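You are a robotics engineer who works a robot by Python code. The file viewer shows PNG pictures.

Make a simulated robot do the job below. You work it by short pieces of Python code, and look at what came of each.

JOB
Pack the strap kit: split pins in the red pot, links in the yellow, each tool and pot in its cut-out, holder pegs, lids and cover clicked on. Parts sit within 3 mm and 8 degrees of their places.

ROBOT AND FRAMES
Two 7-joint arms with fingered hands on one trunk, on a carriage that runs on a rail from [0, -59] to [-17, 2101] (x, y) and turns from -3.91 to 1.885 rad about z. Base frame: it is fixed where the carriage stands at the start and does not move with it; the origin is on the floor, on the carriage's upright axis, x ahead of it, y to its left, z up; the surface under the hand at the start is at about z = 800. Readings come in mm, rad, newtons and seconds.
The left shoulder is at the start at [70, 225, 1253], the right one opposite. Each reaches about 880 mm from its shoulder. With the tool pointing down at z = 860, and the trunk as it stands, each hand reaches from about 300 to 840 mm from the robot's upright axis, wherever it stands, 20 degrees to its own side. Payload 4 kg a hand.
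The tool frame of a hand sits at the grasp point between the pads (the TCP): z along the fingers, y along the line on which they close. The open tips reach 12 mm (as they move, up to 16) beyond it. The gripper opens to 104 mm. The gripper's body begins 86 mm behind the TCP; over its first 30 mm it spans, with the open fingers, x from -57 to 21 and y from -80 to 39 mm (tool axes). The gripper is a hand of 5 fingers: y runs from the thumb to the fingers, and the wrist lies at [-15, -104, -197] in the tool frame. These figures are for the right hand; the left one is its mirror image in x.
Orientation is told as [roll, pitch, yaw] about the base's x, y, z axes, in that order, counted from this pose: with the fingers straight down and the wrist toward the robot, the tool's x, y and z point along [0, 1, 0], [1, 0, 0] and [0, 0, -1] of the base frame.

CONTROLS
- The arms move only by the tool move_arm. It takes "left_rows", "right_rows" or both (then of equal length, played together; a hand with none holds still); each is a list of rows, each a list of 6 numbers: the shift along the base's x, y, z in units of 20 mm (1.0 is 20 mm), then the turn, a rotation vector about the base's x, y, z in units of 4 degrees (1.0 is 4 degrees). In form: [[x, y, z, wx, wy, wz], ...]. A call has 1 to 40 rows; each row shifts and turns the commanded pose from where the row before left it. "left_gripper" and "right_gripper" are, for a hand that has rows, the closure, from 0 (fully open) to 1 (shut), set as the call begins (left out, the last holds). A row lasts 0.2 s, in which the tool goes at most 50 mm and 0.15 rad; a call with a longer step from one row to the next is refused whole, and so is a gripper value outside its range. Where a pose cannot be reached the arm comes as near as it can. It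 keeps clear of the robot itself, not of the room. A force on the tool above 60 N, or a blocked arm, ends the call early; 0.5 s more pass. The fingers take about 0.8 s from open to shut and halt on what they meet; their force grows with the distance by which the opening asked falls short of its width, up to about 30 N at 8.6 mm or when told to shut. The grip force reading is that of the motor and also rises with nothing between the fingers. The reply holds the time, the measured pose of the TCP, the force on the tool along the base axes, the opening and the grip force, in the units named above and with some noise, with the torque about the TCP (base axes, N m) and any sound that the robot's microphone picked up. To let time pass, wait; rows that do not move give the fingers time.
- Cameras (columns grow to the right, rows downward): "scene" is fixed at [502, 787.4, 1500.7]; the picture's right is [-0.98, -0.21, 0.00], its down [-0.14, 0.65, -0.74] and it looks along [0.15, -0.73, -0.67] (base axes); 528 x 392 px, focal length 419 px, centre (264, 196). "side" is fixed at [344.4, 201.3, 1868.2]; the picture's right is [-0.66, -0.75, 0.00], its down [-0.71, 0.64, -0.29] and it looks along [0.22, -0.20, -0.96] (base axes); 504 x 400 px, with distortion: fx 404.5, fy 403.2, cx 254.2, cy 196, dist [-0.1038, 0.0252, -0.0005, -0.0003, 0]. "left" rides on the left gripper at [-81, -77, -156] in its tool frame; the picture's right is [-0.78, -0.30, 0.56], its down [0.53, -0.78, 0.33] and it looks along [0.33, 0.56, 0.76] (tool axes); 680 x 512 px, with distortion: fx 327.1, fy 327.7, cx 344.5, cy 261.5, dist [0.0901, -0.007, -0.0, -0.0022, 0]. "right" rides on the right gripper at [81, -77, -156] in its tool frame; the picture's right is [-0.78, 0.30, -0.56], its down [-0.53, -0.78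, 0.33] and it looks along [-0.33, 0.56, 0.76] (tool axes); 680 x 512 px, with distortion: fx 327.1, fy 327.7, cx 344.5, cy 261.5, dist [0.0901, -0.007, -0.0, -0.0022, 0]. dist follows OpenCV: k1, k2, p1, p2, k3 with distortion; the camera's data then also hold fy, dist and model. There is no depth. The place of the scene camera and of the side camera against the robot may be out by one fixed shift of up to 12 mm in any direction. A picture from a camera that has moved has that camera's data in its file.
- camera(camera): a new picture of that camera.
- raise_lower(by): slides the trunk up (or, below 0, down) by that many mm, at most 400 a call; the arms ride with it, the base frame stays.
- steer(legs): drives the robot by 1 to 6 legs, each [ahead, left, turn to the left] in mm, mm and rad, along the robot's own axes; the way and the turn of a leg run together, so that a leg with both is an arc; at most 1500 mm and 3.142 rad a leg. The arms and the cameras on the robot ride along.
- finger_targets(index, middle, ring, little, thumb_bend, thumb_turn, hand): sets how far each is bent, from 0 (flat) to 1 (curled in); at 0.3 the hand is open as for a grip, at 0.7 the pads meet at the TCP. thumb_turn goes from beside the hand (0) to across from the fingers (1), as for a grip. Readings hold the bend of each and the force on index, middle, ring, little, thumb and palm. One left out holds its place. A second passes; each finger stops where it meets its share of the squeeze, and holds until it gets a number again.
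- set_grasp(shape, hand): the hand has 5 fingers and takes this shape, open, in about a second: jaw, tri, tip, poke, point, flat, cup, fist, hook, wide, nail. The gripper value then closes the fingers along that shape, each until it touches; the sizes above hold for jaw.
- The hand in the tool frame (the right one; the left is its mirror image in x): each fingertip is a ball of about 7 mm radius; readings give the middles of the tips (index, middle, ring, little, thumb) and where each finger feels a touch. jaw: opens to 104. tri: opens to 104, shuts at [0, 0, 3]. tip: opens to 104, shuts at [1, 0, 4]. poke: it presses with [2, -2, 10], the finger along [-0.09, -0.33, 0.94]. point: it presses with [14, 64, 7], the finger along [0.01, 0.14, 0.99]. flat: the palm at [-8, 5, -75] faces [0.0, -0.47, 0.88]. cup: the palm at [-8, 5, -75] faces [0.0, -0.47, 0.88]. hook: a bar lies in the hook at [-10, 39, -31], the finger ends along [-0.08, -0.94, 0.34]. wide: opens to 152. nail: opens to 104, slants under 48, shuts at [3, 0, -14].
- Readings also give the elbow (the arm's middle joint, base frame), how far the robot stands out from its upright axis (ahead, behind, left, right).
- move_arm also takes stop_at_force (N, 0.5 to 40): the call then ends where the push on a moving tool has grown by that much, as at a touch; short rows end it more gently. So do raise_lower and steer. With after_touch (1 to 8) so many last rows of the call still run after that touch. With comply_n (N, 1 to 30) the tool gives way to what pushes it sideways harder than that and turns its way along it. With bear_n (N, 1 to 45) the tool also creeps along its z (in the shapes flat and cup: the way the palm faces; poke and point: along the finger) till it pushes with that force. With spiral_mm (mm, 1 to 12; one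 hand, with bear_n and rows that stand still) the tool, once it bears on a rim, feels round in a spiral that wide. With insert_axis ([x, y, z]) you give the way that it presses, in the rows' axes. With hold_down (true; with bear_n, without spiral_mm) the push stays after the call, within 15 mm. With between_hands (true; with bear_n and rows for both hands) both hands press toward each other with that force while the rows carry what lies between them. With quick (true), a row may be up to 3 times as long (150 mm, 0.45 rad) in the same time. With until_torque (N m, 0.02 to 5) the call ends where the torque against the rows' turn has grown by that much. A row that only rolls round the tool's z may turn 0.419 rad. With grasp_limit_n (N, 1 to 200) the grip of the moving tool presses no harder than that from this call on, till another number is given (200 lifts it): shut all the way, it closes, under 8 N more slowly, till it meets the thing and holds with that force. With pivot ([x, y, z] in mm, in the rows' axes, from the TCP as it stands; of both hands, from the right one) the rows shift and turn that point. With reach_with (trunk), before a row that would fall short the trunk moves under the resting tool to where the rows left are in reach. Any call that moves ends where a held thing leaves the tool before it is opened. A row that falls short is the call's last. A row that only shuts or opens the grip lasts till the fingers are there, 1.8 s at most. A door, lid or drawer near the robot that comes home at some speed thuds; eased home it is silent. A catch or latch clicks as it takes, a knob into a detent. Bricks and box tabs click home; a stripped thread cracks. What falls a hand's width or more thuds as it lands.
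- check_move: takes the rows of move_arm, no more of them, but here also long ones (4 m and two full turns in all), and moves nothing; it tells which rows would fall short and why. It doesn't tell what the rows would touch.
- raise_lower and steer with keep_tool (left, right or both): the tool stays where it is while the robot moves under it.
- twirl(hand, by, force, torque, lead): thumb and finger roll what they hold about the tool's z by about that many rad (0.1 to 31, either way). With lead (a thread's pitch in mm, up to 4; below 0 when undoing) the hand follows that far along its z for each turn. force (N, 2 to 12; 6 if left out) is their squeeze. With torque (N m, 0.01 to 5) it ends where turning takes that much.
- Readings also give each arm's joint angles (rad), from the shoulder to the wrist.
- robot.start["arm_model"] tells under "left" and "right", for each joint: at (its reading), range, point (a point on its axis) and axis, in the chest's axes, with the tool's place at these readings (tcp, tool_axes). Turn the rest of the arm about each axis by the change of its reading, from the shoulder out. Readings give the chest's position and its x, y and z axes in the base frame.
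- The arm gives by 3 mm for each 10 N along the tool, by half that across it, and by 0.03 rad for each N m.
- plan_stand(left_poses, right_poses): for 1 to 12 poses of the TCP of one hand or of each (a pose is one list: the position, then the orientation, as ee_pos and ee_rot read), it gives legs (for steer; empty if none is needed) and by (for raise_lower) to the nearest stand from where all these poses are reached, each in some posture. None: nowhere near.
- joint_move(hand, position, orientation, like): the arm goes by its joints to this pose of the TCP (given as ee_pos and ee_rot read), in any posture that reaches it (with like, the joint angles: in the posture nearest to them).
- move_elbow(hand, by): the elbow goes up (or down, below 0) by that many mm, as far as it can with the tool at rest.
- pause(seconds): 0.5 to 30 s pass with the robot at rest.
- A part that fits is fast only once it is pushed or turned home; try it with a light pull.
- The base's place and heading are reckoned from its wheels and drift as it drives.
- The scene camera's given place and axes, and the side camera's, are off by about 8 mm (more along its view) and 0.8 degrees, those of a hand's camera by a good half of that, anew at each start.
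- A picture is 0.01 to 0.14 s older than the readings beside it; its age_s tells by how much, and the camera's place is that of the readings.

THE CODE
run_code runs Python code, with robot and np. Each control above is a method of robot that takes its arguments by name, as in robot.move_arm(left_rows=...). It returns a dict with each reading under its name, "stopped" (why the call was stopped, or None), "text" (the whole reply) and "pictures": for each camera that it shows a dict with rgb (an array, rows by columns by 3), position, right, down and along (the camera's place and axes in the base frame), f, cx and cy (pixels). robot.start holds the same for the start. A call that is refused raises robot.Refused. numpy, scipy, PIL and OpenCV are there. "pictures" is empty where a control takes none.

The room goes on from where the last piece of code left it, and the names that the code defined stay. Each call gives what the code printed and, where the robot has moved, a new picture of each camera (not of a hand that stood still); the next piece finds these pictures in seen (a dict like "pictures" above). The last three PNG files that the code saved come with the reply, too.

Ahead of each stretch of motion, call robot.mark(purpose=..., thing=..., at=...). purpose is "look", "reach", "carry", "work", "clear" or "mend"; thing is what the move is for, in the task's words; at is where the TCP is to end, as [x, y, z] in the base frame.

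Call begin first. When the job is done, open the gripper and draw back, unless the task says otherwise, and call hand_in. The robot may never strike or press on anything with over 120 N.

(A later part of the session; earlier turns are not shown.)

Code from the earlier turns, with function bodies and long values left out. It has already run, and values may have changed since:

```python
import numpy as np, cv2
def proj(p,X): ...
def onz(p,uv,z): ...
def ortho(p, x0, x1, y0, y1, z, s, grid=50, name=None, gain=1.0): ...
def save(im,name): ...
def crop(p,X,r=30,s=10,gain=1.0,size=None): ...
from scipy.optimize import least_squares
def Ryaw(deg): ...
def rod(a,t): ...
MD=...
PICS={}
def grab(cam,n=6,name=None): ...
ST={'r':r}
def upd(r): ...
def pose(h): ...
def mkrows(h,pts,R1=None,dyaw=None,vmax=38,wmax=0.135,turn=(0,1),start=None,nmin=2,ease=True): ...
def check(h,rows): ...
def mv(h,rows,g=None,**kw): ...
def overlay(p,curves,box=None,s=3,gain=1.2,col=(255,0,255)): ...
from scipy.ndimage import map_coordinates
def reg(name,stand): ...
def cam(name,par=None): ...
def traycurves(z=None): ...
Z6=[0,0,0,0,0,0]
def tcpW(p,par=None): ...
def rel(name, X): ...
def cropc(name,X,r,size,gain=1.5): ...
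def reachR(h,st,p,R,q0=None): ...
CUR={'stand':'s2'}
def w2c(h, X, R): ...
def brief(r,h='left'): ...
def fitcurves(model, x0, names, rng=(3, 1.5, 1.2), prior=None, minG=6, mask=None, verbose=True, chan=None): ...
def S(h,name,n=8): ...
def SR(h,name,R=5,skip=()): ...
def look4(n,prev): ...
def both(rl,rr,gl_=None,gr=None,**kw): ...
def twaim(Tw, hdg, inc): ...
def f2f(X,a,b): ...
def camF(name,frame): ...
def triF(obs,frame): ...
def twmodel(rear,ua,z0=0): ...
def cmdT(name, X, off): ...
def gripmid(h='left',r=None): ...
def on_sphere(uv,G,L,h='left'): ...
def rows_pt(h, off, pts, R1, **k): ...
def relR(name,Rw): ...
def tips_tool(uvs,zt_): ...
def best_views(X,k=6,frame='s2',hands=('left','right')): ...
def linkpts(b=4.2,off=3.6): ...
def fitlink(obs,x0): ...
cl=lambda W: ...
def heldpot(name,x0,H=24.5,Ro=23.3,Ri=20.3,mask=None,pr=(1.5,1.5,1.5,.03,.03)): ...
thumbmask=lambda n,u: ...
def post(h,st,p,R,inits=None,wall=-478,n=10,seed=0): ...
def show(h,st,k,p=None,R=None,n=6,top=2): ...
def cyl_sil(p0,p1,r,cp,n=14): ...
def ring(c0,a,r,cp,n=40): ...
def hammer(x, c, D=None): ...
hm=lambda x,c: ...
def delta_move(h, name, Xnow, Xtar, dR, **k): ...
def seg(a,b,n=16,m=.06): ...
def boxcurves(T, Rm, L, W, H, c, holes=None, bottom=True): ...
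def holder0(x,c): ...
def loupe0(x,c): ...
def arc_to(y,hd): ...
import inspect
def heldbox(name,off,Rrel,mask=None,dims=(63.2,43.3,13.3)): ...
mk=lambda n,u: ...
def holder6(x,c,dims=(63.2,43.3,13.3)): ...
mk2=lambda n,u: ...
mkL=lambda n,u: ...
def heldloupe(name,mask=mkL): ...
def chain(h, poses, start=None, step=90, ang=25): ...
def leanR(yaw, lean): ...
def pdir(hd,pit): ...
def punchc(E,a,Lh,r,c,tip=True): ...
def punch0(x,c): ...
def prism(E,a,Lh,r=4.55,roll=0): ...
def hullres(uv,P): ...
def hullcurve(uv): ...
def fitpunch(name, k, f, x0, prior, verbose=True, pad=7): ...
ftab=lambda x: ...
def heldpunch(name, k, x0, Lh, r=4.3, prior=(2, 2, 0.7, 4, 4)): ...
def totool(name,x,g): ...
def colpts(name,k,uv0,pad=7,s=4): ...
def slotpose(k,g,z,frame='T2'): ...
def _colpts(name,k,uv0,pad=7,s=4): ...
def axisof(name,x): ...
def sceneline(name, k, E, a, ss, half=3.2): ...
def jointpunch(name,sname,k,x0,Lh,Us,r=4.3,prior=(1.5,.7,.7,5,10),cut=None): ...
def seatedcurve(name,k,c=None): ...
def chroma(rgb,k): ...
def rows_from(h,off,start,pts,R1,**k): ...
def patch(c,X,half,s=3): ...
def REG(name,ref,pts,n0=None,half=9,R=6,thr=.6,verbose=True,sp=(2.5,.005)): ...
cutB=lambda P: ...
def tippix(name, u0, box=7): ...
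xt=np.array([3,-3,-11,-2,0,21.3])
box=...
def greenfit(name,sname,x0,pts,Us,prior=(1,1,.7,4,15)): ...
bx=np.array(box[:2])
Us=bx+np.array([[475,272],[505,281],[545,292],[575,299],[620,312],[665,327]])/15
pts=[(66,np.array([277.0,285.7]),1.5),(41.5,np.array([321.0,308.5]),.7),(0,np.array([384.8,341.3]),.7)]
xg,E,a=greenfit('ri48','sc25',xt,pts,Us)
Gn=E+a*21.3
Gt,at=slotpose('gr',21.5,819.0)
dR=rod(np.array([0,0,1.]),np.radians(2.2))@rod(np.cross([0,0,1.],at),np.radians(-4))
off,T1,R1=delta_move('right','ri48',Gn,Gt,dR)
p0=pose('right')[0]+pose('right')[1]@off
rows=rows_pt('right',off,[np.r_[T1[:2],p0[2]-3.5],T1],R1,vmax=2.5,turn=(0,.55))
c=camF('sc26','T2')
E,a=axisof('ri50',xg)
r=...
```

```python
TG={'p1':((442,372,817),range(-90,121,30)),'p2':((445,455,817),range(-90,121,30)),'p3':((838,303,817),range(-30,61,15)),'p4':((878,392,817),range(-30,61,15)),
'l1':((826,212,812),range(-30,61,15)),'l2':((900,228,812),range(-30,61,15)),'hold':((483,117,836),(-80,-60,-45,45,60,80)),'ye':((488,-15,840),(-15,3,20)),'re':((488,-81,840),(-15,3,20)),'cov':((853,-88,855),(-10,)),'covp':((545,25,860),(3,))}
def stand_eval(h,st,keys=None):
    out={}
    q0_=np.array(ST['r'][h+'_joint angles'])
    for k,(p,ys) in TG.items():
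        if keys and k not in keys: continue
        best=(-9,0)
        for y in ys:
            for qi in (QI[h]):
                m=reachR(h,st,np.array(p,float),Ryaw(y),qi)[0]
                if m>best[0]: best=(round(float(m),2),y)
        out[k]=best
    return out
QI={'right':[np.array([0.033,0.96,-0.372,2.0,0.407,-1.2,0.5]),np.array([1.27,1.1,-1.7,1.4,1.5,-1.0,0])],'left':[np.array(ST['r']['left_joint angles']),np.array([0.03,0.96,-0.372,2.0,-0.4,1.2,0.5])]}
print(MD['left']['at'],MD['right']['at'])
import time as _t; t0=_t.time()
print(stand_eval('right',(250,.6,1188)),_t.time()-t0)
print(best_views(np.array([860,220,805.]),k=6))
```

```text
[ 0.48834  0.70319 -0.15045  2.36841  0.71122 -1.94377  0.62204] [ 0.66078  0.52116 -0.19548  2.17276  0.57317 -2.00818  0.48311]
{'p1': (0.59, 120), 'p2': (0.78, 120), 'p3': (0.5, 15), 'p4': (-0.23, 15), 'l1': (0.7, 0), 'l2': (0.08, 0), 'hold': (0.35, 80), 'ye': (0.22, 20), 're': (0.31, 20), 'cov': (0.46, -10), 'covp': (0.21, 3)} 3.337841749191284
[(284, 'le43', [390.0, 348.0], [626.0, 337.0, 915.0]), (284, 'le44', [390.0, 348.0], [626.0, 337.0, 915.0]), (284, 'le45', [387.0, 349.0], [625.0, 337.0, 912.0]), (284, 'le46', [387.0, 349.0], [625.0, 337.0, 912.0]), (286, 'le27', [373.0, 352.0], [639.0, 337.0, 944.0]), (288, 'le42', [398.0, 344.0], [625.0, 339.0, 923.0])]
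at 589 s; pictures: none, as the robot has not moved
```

```python
t0=_t.time()
for h,sts in (('right',[(250,.6,1140),(250,.8,1140),(300,.7,1140),(330,.7,1120),(300,.9,1140)]),('left',[(150,-.6,1140),(200,-.6,1140),(100,-.7,1140),(150,-.8,1140)])):
    for st in sts:
        print(h,st,stand_eval(h,st))
print(_t.time()-t0)
L=best_views(np.array([860,220,805.]),k=30); print([l[:3] for l in L])
ims=[cropc(n,np.array([860,220,806.]),75,500,1.3) for n in ('le43','le27','si17','sc17')]
save(np.vstack([np.hstack(ims[:2]),np.hstack(ims[2:])]),'a.png')
```

```text
right (250, 0.6, 1140) {'p1': (0.53, 120), 'p2': (0.71, 120), 'p3': (0.59, 15), 'p4': (-0.03, 0), 'l1': (0.78, 0), 'l2': (0.23, 0), 'hold': (0.29, 80), 'ye': (0.16, 20), 're': (0.21, 20), 'cov': (0.53, -10), 'covp': (0.15, 3)}
right (250, 0.8, 1140) {'p1': (0.38, 120), 'p2': (0.54, 120), 'p3': (0.8, 0), 'p4': (0.37, 15), 'l1': (0.92, 15), 'l2': (0.5, 0), 'hold': (0.26, 80), 'ye': (0.03, 3), 're': (0.1, 20), 'cov': (0.6, -10), 'covp': (0.14, 3)}
right (300, 0.7, 1140) {'p1': (0.38, 120), 'p2': (0.52, 120), 'p3': (0.77, 0), 'p4': (0.35, 15), 'l1': (0.89, 0), 'l2': (0.43, 0), 'hold': (0.34, 80), 'ye': (0.11, 20), 're': (0.03, 3), 'cov': (0.43, -10), 'covp': (0.22, 3)}
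right (330, 0.7, 1120) {'p1': (0.33, 120), 'p2': (0.44, 120), 'p3': (0.82, 0), 'p4': (0.44, 15), 'l1': (0.92, -15), 'l2': (0.47, 0), 'hold': (0.3, 80), 'ye': (0.03, 20), 're': (0.07, 3), 'cov': (0.33, -10), 'covp': (0.17, 3)}
right (300, 0.9, 1140) {'p1': (0.27, 120), 'p2': (0.38, 120), 'p3': (0.91, 0), 'p4': (0.59, 0), 'l1': (0.88, -15), 'l2': (0.59, 0), 'hold': (0.11, 45), 'ye': (0.03, -15), 're': (0.16, 20), 'cov': (0.42, -10), 'covp': (0.02, 3)}
left (150, -0.6, 1140) {'p1': (0.37, -90), 'p2': (0.38, -90), 'p3': (0.77, 0), 'p4': (0.48, 15), 'l1': (0.8, 0), 'l2': (0.31, 0), 'hold': (0.27, -80), 'ye': (0.41, 3), 're': (0.34, 20), 'cov': (-0.29, -10), 'covp': (0.02, 3)}
left (200, -0.6, 1140) {'p1': (0.29, -90), 'p2': (0.43, -90), 'p3': (0.76, 0), 'p4': (0.51, 15), 'l1': (0.76, 0), 'l2': (0.24, 0), 'hold': (0.23, -60), 'ye': (0.39, 20), 're': (0.17, 20), 'cov': (-0.86, -10), 'covp': (0.1, 3)}
left (100, -0.7, 1140) {'p1': (0.25, -90), 'p2': (0.32, 120), 'p3': (0.83, 15), 'p4': (0.22, -15), 'l1': (0.68, 15), 'l2': (0.45, 15), 'hold': (0.05, 80), 'ye': (0.19, 20), 're': (0.25, -15), 'cov': (0.3, -10), 'covp': (0.04, 3)}
left (150, -0.8, 1140) {'p1': (0.19, 120), 'p2': (0.26, 120), 'p3': (0.05, -30), 'p4': (0.27, -30), 'l1': (0.9, 0), 'l2': (0.11, -30), 'hold': (0.05, 80), 'ye': (0.19, 20), 're': (0.25, -15), 'cov': (0.26, -10), 'covp': (0.03, 3)}
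27.843462467193604
[(284, 'le43', [390.0, 348.0]), (284, 'le44', [390.0, 348.0]), (284, 'le45', [387.0, 349.0]), (284, 'le46', [387.0, 349.0]), (286, 'le27', [373.0, 352.0]), (288, 'le42', [398.0, 344.0]), (293, 'le25', [387.0, 346.0]), (293, 'le26', [386.0, 347.0]), (297, 'le155', [298.0, 187.0]), (298, 'le47', [425.0, 341.0]), (323, 'le50', [348.0, 173.0]), (323, 'le51', [345.0, 173.0]), (323, 'le52', [343.0, 173.0]), (327, 'le53', [350.0, 172.0]), (327, 'le54', [342.0, 174.0]), (327, 'le55', [342.0, 174.0]), (386, 'le49', [334.0, 114.0]), (393, 'le48', [356.0, 110.0]), (641, 'le0', [378.0, 144.0]), (681, 'ri19', [545.0, 116.0]), (688, 'ri18', [531.0, 121.0])]
at 589 s; pictures: a.png
```

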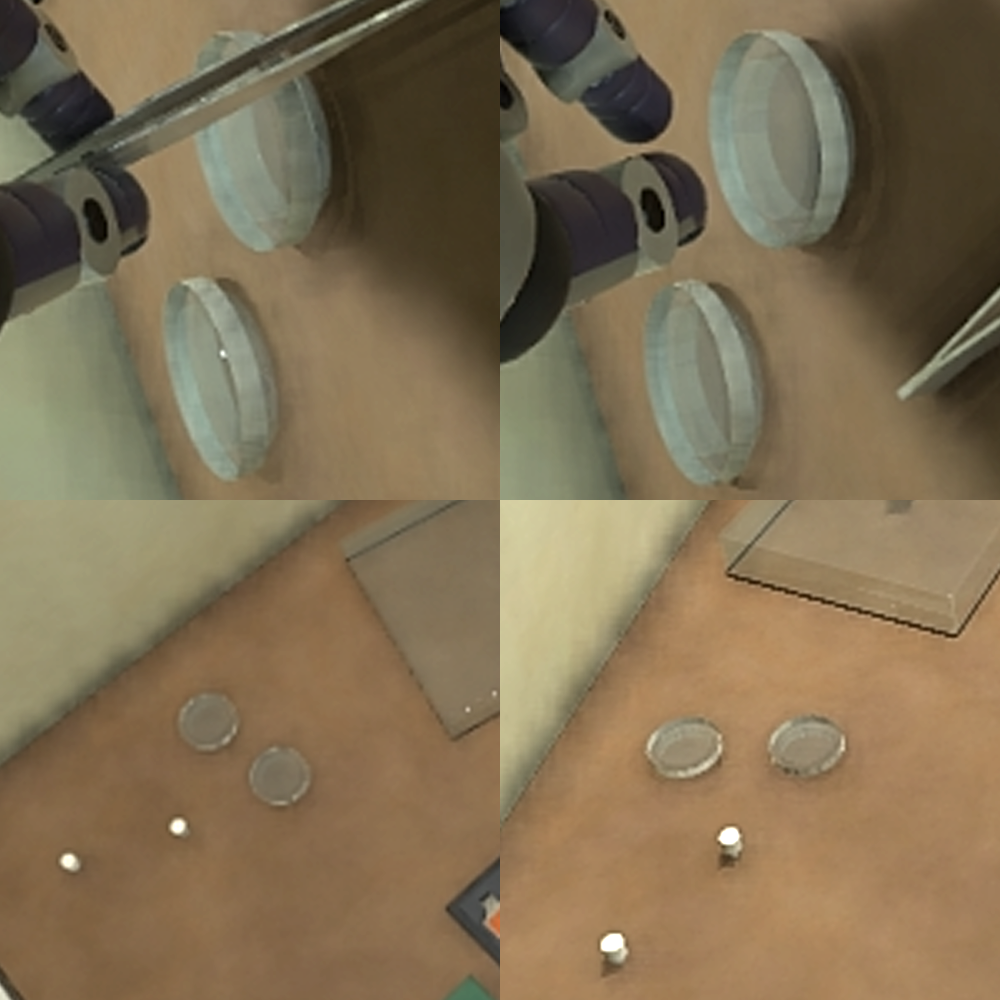

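```python
PG={'p1':(442,372),'p2':(445,455),'p3':(838,303),'p4':(878,392)}
ims=[]
for k,p in PG.items():
    L=best_views(np.r_[p,812.],k=40); 
    # distinct viewpoints
    sel=[]
    for l in L:
        if all(np.linalg.norm(np.array(l[3])-np.array(s_[3]))>60 for s_ in sel): sel.append(l)
    print(k,sel[:4]); row=[]
    for l in sel[:3]+[None]*(3-len(sel[:3])):
        row.append(crop(camF(l[1],'s2'),np.r_[p,812.],18,gain=1.1,size=300) if l else np.zeros((300,300,3),np.uint8))
    ims.append(np.hstack(row))
save(np.vstack(ims),'a.png')
```

```text
p1 [(165, 'le151', [459.0, 231.0], [417.0, 449.0, 956.0]), (196, 'le140', [454.0, 398.0], [459.0, 309.0, 996.0]), (224, 'le142', [401.0, 232.0], [366.0, 495.0, 983.0]), (462, 'le0', [392.0, 414.0], [378.0, 177.0, 1225.0])]
p2 [(145, 'le148', [520.0, 378.0], [429.0, 470.0, 955.0]), (146, 'le144', [412.0, 340.0], [374.0, 496.0, 933.0]), (277, 'le137', [403.0, 493.0], [475.0, 303.0, 1041.0])]
p3 [(238, 'le43', [446.0, 454.0], [626.0, 337.0, 915.0]), (297, 'le57', [365.0, 48.0], [564.0, 324.0, 923.0]), (331, 'le49', [348.0, 183.0], [543.0, 408.0, 922.0]), (342, 'le127', [379.0, 266.0], [564.0, 460.0, 944.0])]
p4 [(340, 'le57', [344.0, 163.0], [564.0, 324.0, 923.0]), (341, 'le128', [383.0, 364.0], [565.0, 461.0, 927.0]), (464, 'le139', [61.0, 100.0], [462.0, 308.0, 998.0]), (819, 'ri19', [539.0, 49.0], [401.0, -255.0, 971.0])]
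at 589 s; pictures: a.png
```

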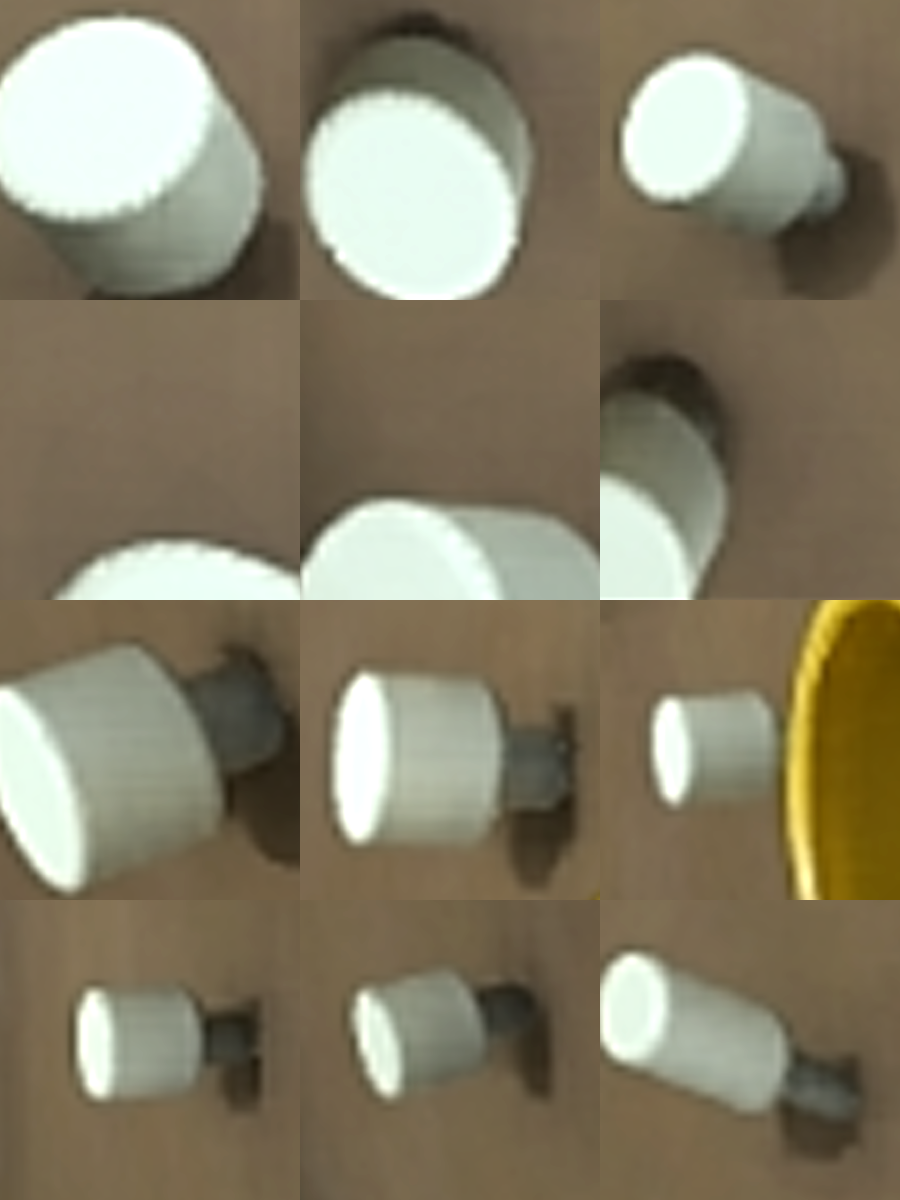

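```python
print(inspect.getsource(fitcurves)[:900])
def pegcurves(Tt,ax,c,Rh,Lhd,Rs,Ls,stem=True,base=False):
    # Tt: centre of the top face; ax: unit axis pointing up
    cp=c['position']; top,th=ring(Tt,ax,Rh,cp,40); bot,_=ring(Tt-ax*Lhd,ax,Rh,cp,40)
    out=[(top,0),(bot,0,np.cos(th)>.15)]+[(q,0) for q in cyl_sil(Tt-ax*1.5,Tt-ax*(Lhd-1),Rh,cp,8)]
    if stem:
        v=cp-Tt; el=np.arctan2(v@ax,np.linalg.norm(v-ax*(v@ax))); hid=np.sqrt(Rh**2-Rs**2)*np.tan(el)+.8
        ok=hid<Ls-1; hid=min(hid,Ls-1.2)
        out+=[(q,0,np.full(5,ok)) for q in cyl_sil(Tt-ax*(Lhd+hid),Tt-ax*(Lhd+Ls-.5),Rs,cp,5)]
        if base: b,_=ring(Tt-ax*(Lhd+Ls),ax,Rs,cp,24); out.append((b,0,np.cos(np.linspace(-np.pi,np.pi,24))>.3))
    return out
peg0=lambda x,c: pegcurves(np.r_[x[:2],802.5+x[3]+x[5]],np.array([0,0,1.]),c,x[2],x[3],x[4],x[5],base=True)
PX={}; ims=[]
for k,ns,x0 in (('p3',['le43','le57','le127'],(838,303)),('p1',['le151','le140','le142'],(442,372)),('p4',['le57','le128'],(878,392)),('p2',['le148','le144','le137'],None)):
    row=[]
    for n in ns:
        c=camF(n,'s2'); P0=np.r_[PG[k],820.]
        # top face centroid -> first guess
        u=proj(c,P0).ravel(); G=c['rgb'].min(2); yy,xx=np.mgrid[:G.shape[0],:G.shape[1]]; m=(G>215)&(np.hypot(xx-u[0],yy-u[1])<55)
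        nl,lab,stt,cen=cv2.connectedComponentsWithStats(m.astype(np.uint8)); j=1+np.argmax(stt[1:,4]); g=onz(c,cen[j],821.5)
        x=fitcurves(peg0,np.r_[g[:2],6.3,11.5,3,7],{n:c},prior=[4,4,.5,1.5,.4,1.5],rng=(2.5,1.5,1),verbose=False); print(k,n,g.round(1),x.round(2))
        uu=proj(c,np.r_[x[:2],812.]).ravel(); row.append(overlay(c,[m_[0] for m_ in peg0(x,c)],box=(uu[0]-25,uu[1]-25,uu[0]+25,uu[1]+25),s=6,gain=1.0))
    while len(row)<3: row.append(np.zeros_like(row[0]))
    ims.append(np.hstack([r_[:299,:299] for r_ in row]))
save(np.vstack(ims),'a.png')
```

```text
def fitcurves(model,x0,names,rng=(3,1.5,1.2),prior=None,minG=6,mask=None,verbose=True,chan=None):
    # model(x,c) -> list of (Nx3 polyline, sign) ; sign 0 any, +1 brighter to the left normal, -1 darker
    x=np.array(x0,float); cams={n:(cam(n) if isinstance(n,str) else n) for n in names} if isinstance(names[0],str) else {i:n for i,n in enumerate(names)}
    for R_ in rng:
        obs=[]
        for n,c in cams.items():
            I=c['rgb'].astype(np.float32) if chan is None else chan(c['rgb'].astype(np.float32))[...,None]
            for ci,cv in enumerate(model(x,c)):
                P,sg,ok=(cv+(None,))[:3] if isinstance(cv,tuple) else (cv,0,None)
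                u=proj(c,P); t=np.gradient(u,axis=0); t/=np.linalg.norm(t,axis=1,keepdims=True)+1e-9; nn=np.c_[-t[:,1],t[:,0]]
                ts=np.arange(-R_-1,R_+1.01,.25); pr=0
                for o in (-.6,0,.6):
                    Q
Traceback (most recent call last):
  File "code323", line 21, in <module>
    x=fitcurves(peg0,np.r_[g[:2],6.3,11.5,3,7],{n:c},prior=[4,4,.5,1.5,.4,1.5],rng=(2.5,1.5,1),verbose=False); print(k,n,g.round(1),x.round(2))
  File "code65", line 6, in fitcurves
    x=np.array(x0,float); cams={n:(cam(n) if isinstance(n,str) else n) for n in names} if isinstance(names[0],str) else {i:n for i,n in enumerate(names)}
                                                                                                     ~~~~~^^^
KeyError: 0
at 589 s; pictures: none, as the robot has not moved
```

```python
PX={}; ims=[]
def topguess(c,P0,z,rad=55,thr=215):
    u=proj(c,P0).ravel(); G=c['rgb'].min(2); yy,xx=np.mgrid[:G.shape[0],:G.shape[1]]; m=(G>thr)&(np.hypot(xx-u[0],yy-u[1])<rad)
    nl,lab,stt,cen=cv2.connectedComponentsWithStats(m.astype(np.uint8)); j=1+np.argmax(stt[1:,4]); return onz(c,cen[j],z)
for k,ns in (('p3',['le43','le57','le127']),('p1',['le151','le140','le142']),('p4',['le57','le128']),('p2',['le148','le144','le137'])):
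    row=[]
    for n in ns:
        c=camF(n,'s2'); g=topguess(c,np.r_[PG[k],820.],821.5)
        x=fitcurves(peg0,np.r_[g[:2],6.3,11.5,3,7],[c],prior=[4,4,.5,1.5,.4,1.5],rng=(2.5,1.5,1),verbose=False); print(k,n,g.round(1),x.round(2))
        uu=proj(c,np.r_[x[:2],812.]).ravel(); row.append(overlay(c,[m_[0] for m_ in peg0(x,c)],box=(uu[0]-25,uu[1]-25,uu[0]+25,uu[1]+25),s=6,gain=1.0))
    while len(row)<3: row.append(np.zeros_like(row[0]))
    ims.append(np.hstack([r_[:299,:299] for r_ in row]))
save(np.vstack(ims),'a.png')
```

```text
code323:7: RuntimeWarning: invalid value encountered in sqrt
  v=cp-Tt; el=np.arctan2(v@ax,np.linalg.norm(v-ax*(v@ax))); hid=np.sqrt(Rh**2-Rs**2)*np.tan(el)+.8
p3 le43 [838.1 302.6 821.5] [836.57 302.92   5.92  10.79   2.95   8.93]
p3 le57 [835.  303.9 821.5] [834.25 304.21   5.8   10.65   2.94   8.74]
p3 le127 [839.7 301.4 821.5] [836.47 303.46   5.66  10.61   3.06   9.67]
p1 le151 [442.3 374.  821.5] [443.45 372.02   6.05  11.38   4.44   3.79]
p1 le140 [439.6 373.2 821.5] [441.92 373.18   5.89  10.99   3.74   6.86]
p1 le142 [441.7 372.9 821.5] [442.38 372.32   5.85  10.79   2.71   7.25]
p4 le57 [870.4 389.3 821.5] [869.42 389.25   5.73  10.51   2.9    8.73]
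p4 le128 [875.  385.4 821.5] [877.63 389.02   5.79  10.94  -2.66   7.03]
p2 le148 [442.1 463.8 821.5] [442.98 463.82   6.07  11.74   2.52   7.22]
p2 le144 [441.  463.8 821.5] [442.32 463.49   6.4    9.29   3.     6.22]
p2 le137 [444.4 461.6 821.5] [445.64 463.21   6.76  10.46   2.83   8.39]
at 589 s; pictures: a.png
```

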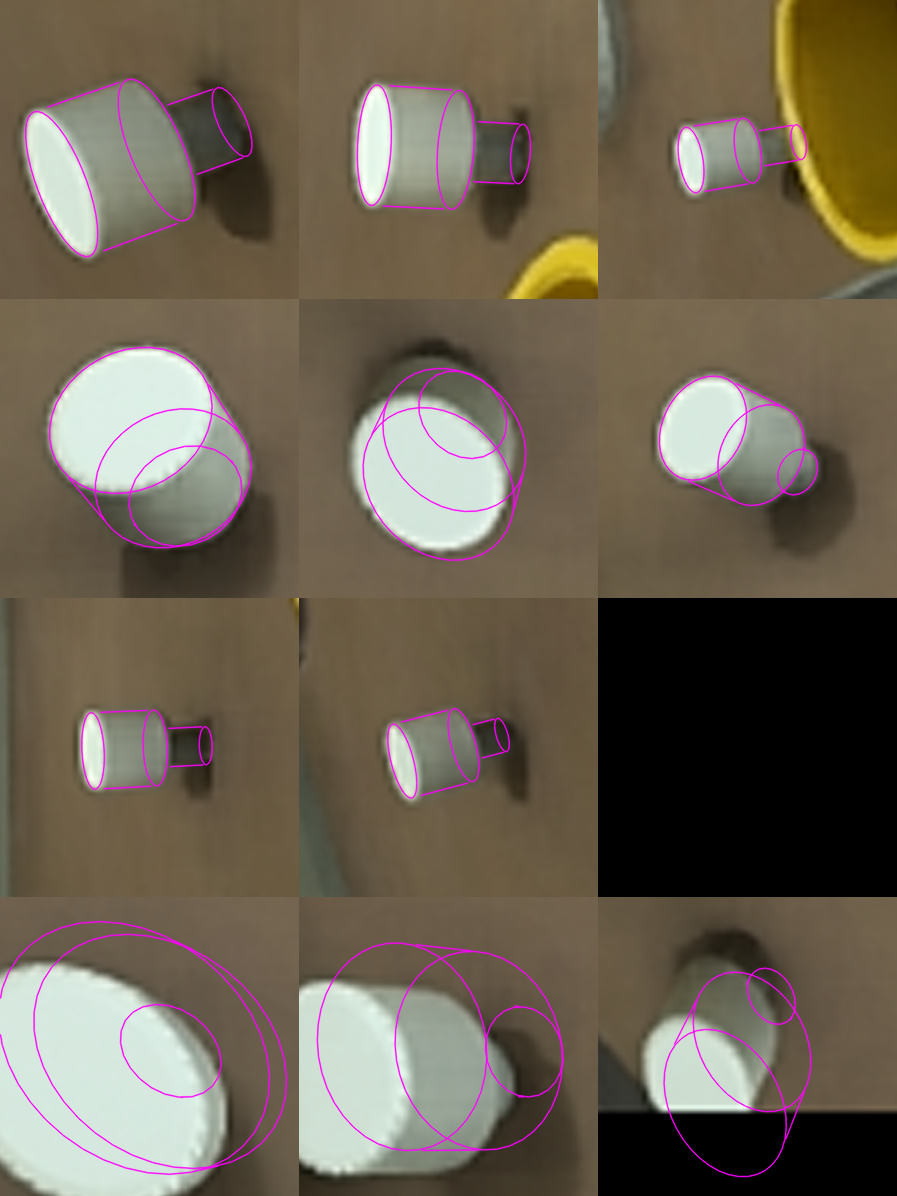

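```python
PG={'p1':(442.3,372.7),'p2':(441.7,463.3),'p3':(835.5,303.5),'p4':(873,389)}
print(stand_eval('right',(270,.78,1188)))
robot.mark(purpose='clear',thing='green punch',at=[585,75,875])
p0,Rs=pose('right')
rows=mkrows('right',[p0+[0,0,35],p0+[-22,-8,68]],Ryaw(80),turn=(.3,1))
r=mv('right',rows); brief(r,'right')
SR('right','ri52',skip=('ye','re','tw','ha','lo'))
save(ortho(cam('ri52'),440,660,-20,180,818,4.5,grid=20,gain=1.5),'a.png')
```

```text
{'p1': (0.44, 120), 'p2': (0.59, 120), 'p3': (0.73, 0), 'p4': (0.29, 15), 'l1': (0.87, 0), 'l2': (0.4, 0), 'hold': (0.35, 80), 'ye': (0.13, -15), 're': (0.15, 20), 'cov': (0.47, -10), 'covp': (0.23, 3)}
590.6 stop None | pos [583.8, 76.1, 878.1] w 15.0 g 0.2 ff [0.1, 0.1, 0.0] dist 30.2 tips [3.0, 15.0, -14.4] [2.0, -15.2, -15.1] F [0.7, 0.5, -0.3] touch None {}
ri52 coarse [9.2 1.5 4. ] 102
ri52 coarse [12.1 -0.5  0.5] 122
ri52 [-2.7160e-01 -4.8449e+00  3.6270e+00  8.0000e-04 -1.6000e-03  1.1200e-02]
at 591 s; pictures: scene, right, side, a.png
```

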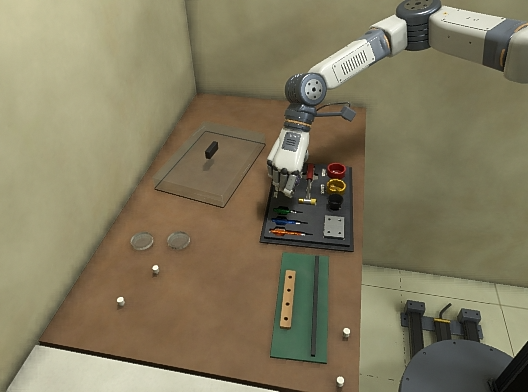

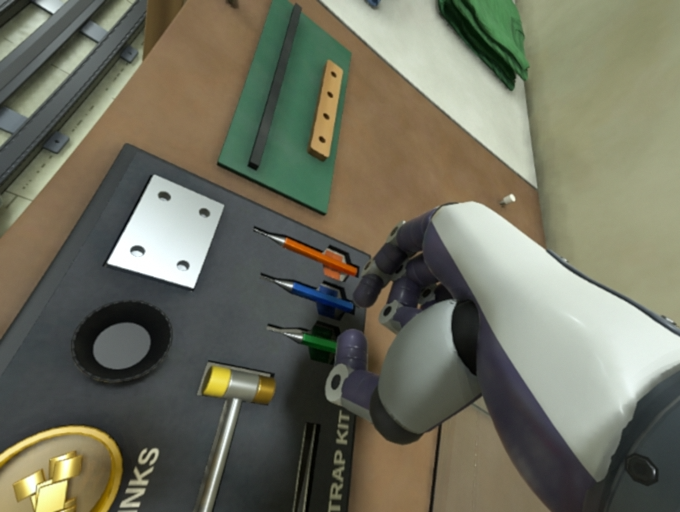

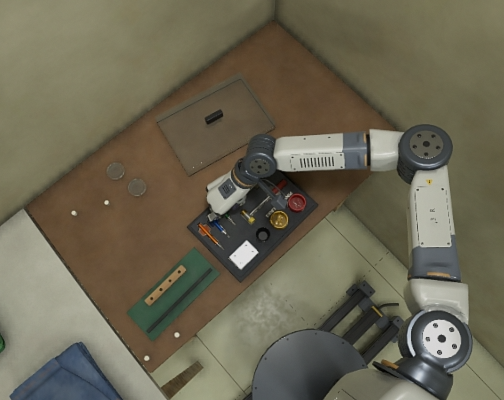

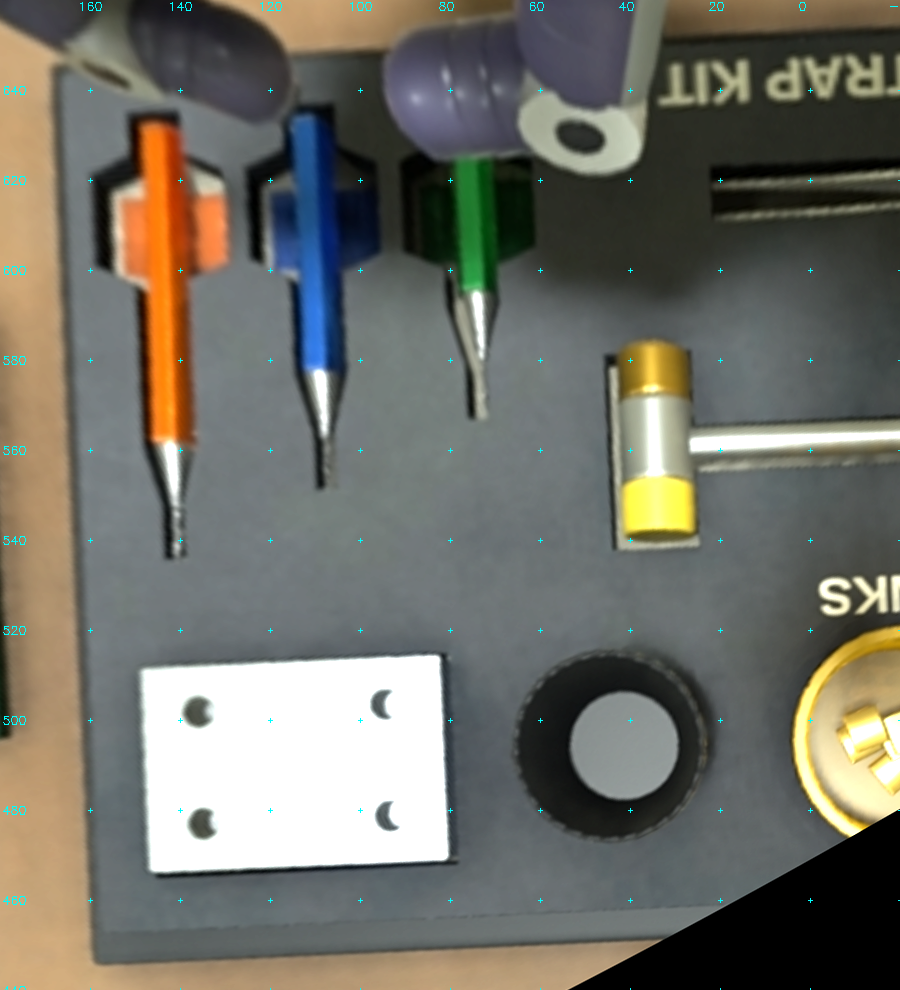

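```python
robot.mark(purpose='reach',thing='holder peg',at=[439,461,819])
r=upd(robot.steer(legs=arc_to(270,.78))); print(r['stopped'],r['robot x, y, heading'],r['chest position'],r['right_ee_pos'],r['right_ee_rot'],r['left_ee_pos'],r['right_elbow'],r['left_elbow'])
r=upd(robot.set_grasp(shape='tri',hand='right'))
CUR['stand']='s2'; S('right','ri53'); grab('side',12,'si19'); reg('si19','s2'); grab('scene',12,'sc27'); reg('sc27','s2')
c=cam('ri53'); save(overlay(c,[m_[0] for k in ('p1','p2') for m_ in peg0(np.r_[PG[k],5.9,10.8,2.95,8],c)],s=1.5),'a.png')
save(ortho(camF('si19','T2'),430,680,-150,200,818,3,grid=0,gain=1.4),'b.png')
```

```text
None [-3.3, 269.1, 0.778] [-2.1, 269.0, 1189.4] [571.5, 445.2, 876.7] [-0.004, 0.003, 1.933] [52.8, 766.0, 961.4] [529.5, 55.7, 1158.9] [-336.9, 729.9, 1187.4]
at 612 s; pictures: scene, right, left, side, a.png, b.png
```

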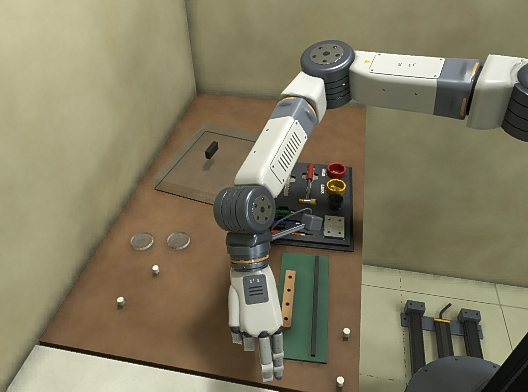

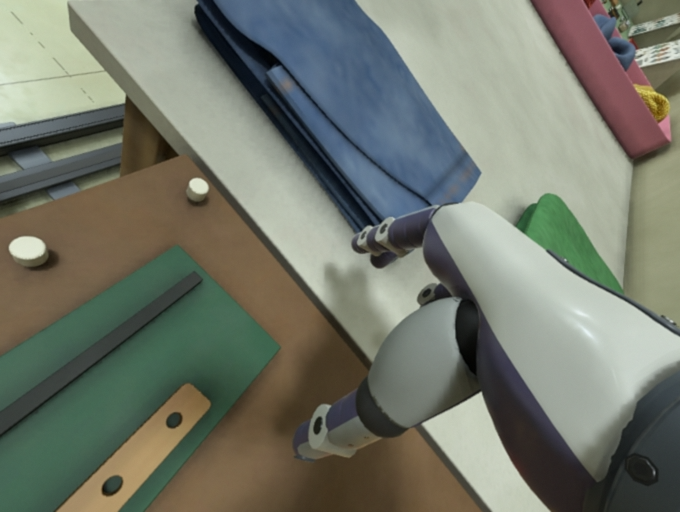

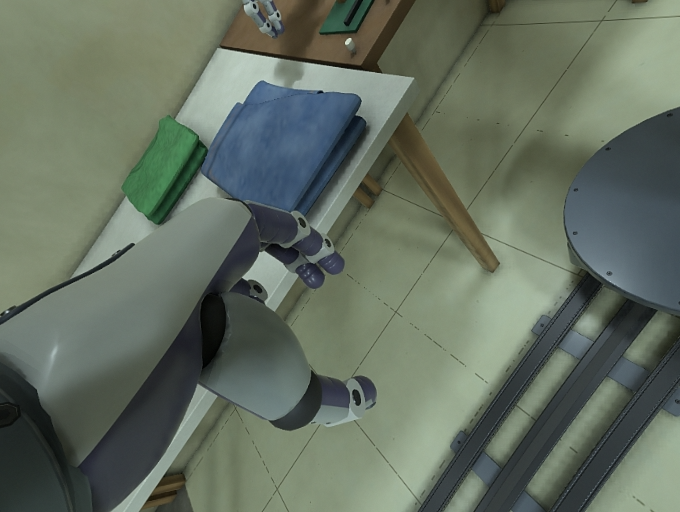

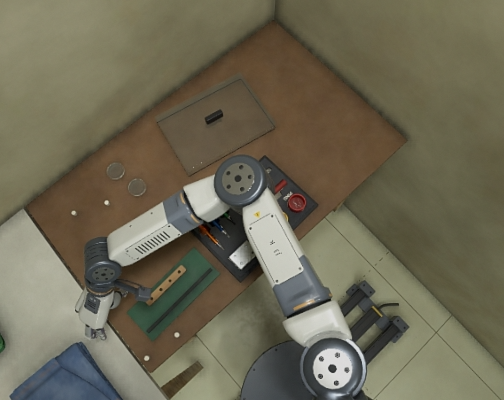

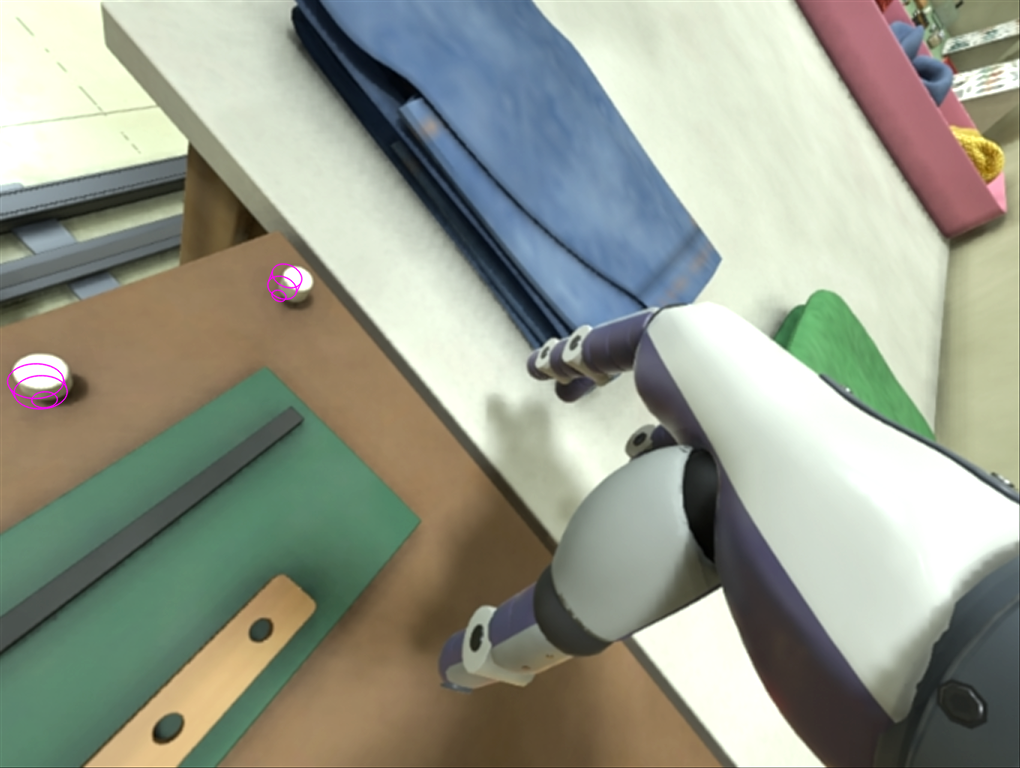

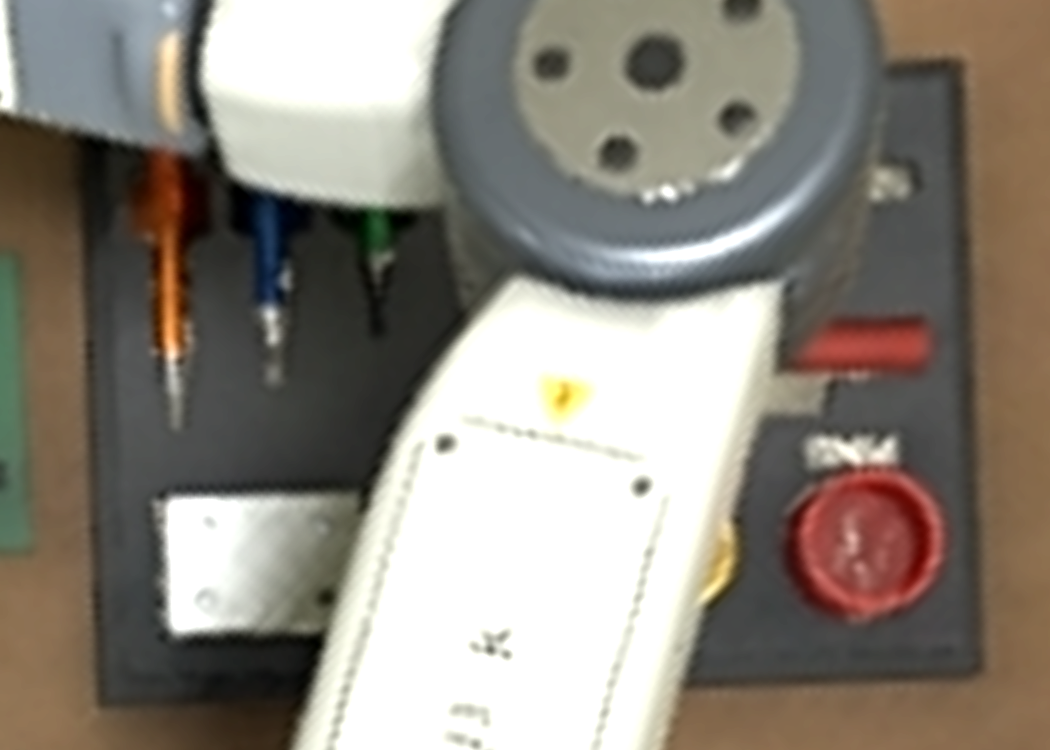

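```python
S('left','le163')
save(overlay(cam('le163'),[],box=(300,20,440,110),s=7),'a.png')
save(overlay(cam('ri53'),[],box=(50,0,250,230),s=4),'b.png')
c=cam('ri53')
for k in ('p1','p2'):
    g=topguess(c,np.r_[PG[k],820.],821.3,rad=30,thr=185); print(k,g.round(1))
```

```text
p1 [440.  375.2 821.3]
p2 [444.7 466.5 821.3]
at 618 s; pictures: a.png, b.png
```

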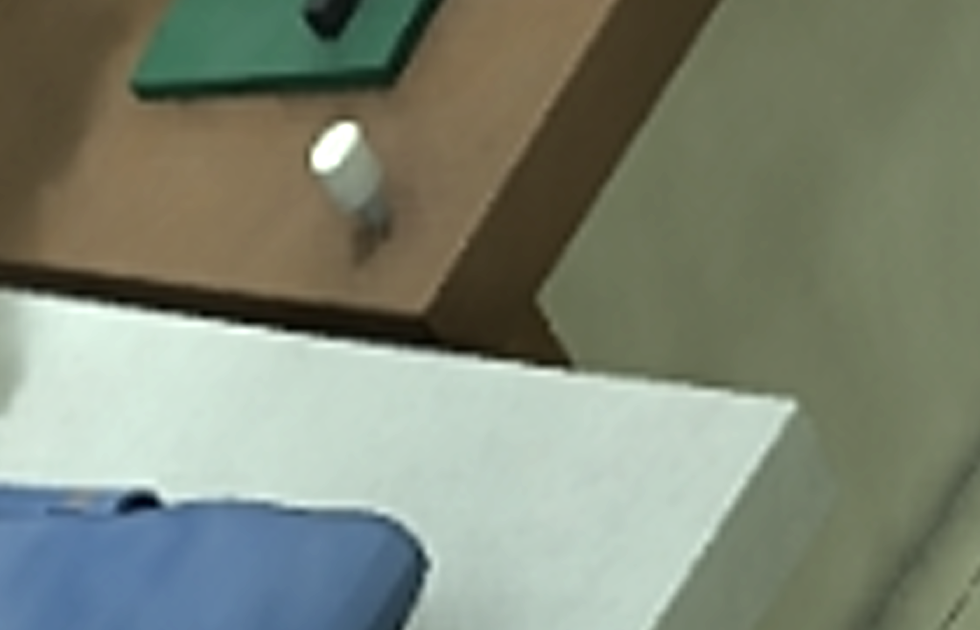

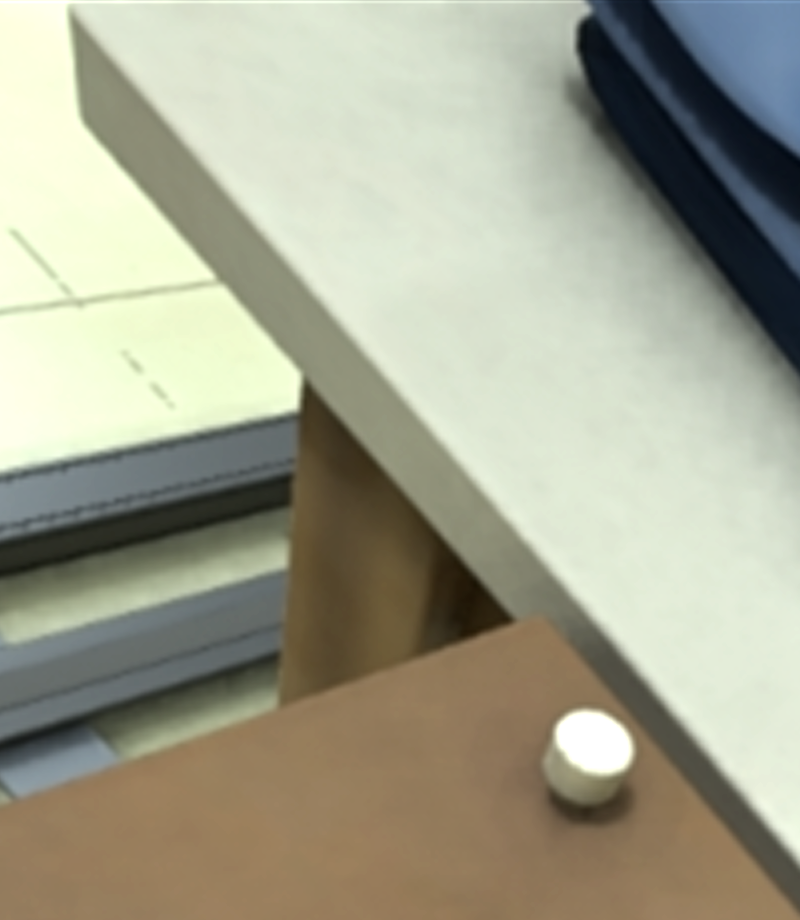

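```python
print('white',triF({'le163':(300+797/7,20+403/7),'ri53':(50+71/4,6/4)},'s2'))
print('brown',triF({'le163':(300+427/7,20+314/7),'ri53':(50+543/4,617/4)},'s2'))
print('peg',triF({'le163':(300+337/7,20+148/7),'ri53':(50+592/4,740/4)},'s2'))
PEG=(5.9,10.8,2.95,8.0)
offP=np.array([0,-2.0,3.6])
for yaw in (100,85,70):
    R1=Ryaw(yaw); Pc,Rcmd=w2c('right',np.r_[444,466,802.5+16]-R1@offP,R1); p0=pose('right')[0]
    rows,idx=chain('right',[(Pc+[0,0,25],yaw),(Pc,yaw),(Pc+[0,0,45],yaw),((470,135,865),60),((470,135,835),60)])
    print(yaw,check('right',rows).split('right fingertips')[0])
```

```text
white (array([293.5, 494.9, 800.1]), array([ 1.6, -0.8,  0.8, -0.1]))
brown (array([412.8, 487.7, 799.9]), array([ 1.2, -0.4,  0.5, -0.1]))
peg (array([444.1, 467.6, 820.2]), array([ 1.9, -0.6,  0.8, -0.1]))
100 every row is in reach

85 every row is in reach

70 every row is in reach
at 621 s; pictures: scene, side
```

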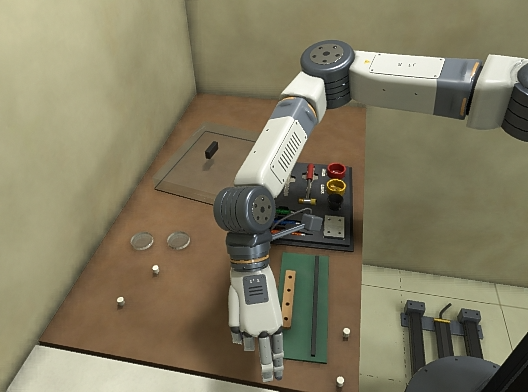

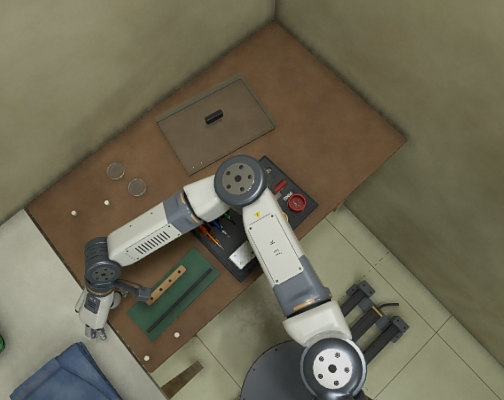

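```python
offP=np.array([0.1,0.3,3.6])
R1=Ryaw(90); Gp=np.r_[444.3,466.3,802.5+16]; Pc=rel('ri53',Gp-R1@offP); print(Pc)
robot.mark(purpose='reach',thing='holder peg',at=[float(v) for v in Pc])
rows=mkrows('right',[Pc+[10,-2,45],Pc+[0,0,17]],relR('ri53',R1),vmax=30); t_=check('right',rows); print(len(rows),t_[:30])
r=mv('right',rows,1-24/104,grasp_limit_n=8); brief(r,'right'); print(r['right_elbow'],r['right_joint angles'],r['right_fingertips'])
def pegtab(x,c): return pegcurves(np.r_[x[:2],802.5+x[2]],np.array([0,0,1.]),c,x[3],PEG[1],PEG[2],PEG[3])
def lookpeg(name,g0):
    S('right',name); c=cam(name); g=topguess(c,np.r_[g0[:2],821.],821.3,rad=22,thr=150)
    x=fitcurves(pegtab,np.r_[g[:2],18.8,5.9],[name],prior=[3,3,.3,.15],rng=(2,1.2,1))
    t,R=tcpW(PICS[name]); print('in tool',((np.r_[x[:2],802.5+16]-t)@R).round(1),'guess',g.round(1))
    save(overlay(c,[m_[0] for m_ in pegtab(x,c)],box=(290,260,400,380),s=8,gain=1.2),'a.png'); return x
xp=lookpeg('ri54',Gp)
```

```text
[444.43760871 462.73326843 819.40381936]
7 every row is in reach
right fi
624.7 stop None | pos [444.4, 461.4, 837.0] w 23.6 g 0.1 ff [0.0, 0.0, 0.0] dist 37.9 tips [8.0, 18.5, 4.3] [0.0, -18.5, 1.7] F [-0.1, -0.3, 0.0] touch None {}
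[527.0, 62.0, 1139.2] [1.281, 1.103, -1.758, 2.114, 0.944, -0.663, 0.452] [[8.0, 18.5, 4.3], [-8.9, 18.0, 3.5], [-24.2, -6.5, -56.6], [-36.2, -8.5, -62.2], [0.0, -18.5, 1.7]]
Traceback (most recent call last):
  File "code329", line 12, in <module>
    xp=lookpeg('ri54',Gp)
  File "code329", line 8, in lookpeg
    S('right',name); c=cam(name); g=topguess(c,np.r_[g0[:2],821.],821.3,rad=22,thr=150)
                                    ~~~~~~~~^^^^^^^^^^^^^^^^^^^^^^^^^^^^^^^^^^^^^^^^^^^
  File "code324", line 4, in topguess
    nl,lab,stt,cen=cv2.connectedComponentsWithStats(m.astype(np.uint8)); j=1+np.argmax(stt[1:,4]); return onz(c,cen[j],z)
                                                                             ~~~~~~~~~^^^^^^^^^^^
ValueError: attempt to get argmax of an empty sequence
at 625 s; pictures: scene, right, side
```

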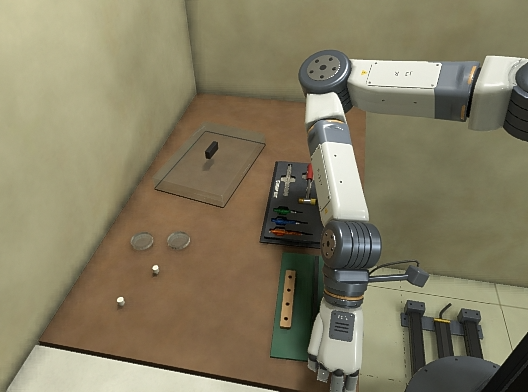

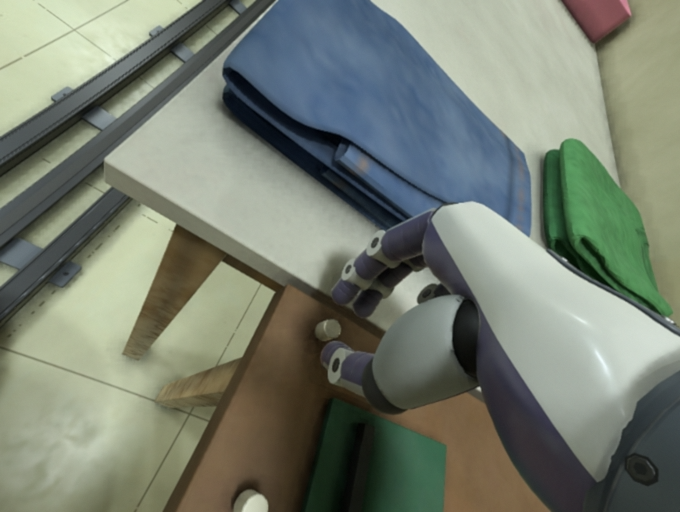

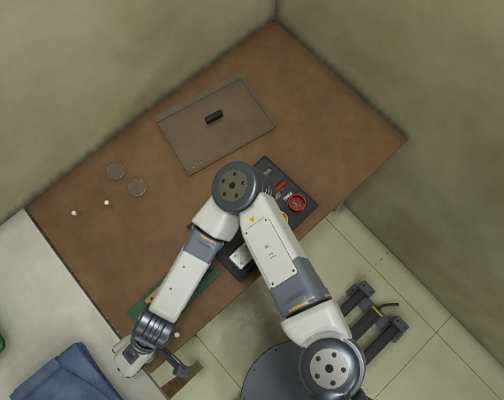

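```python
def lookpeg(name,g0,new=True):
    if new: S('right',name)
    c=cam(name); G=cv2.GaussianBlur(c['rgb'][...,1].astype(np.float32),(0,0),.7); best=None
    # coarse search on the outline's contrast
    for dx in np.arange(-6,6.1,.5):
        for dy in np.arange(-6,6.1,.5):
            Tt=np.r_[g0[0]+dx,g0[1]+dy,821.3]; sc=0
            for dr,sg in ((-.7,1),(.9,-1)):
                top,th=ring(Tt,np.array([0,0,1.]),5.9+dr,c['position'],24); bot,_=ring(Tt-[0,0,10.8],np.array([0,0,1.]),5.9+dr,c['position'],24)
                u=proj(c,np.vstack([top[np.cos(th)<.1],bot[np.cos(th)>.1]])); sc+=sg*np.log(map_coordinates(G,[u[:,1],u[:,0]],order=1)+8).mean()
            if best is None or sc>best[0]: best=(sc,Tt)
    x=fitcurves(pegtab,np.r_[best[1][:2],18.8,5.9],[name],prior=[3,3,.1,.1],rng=(1.5,1.2,1),minG=4)
    t,R=tcpW(PICS[name]); print('in tool',((np.r_[x[:2],802.5+16]-t)@R).round(1),'guess',best[1].round(1))
    u=proj(c,np.r_[x[:2],815.]).ravel(); save(overlay(c,[m_[0] for m_ in pegtab(x,c)],box=(u[0]-45,u[1]-50,u[0]+55,u[1]+50),s=9,gain=1.5),'a.png'); return x
xp=lookpeg('ri54',Gp,new=False)
```

```text
fit [443.53, 466.02, 18.8, 6.04] n 73 med 0.11
in tool [ 0.1  2.2 20.8] guess [443.8 466.3 821.3]
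at 625 s; pictures: a.png
```

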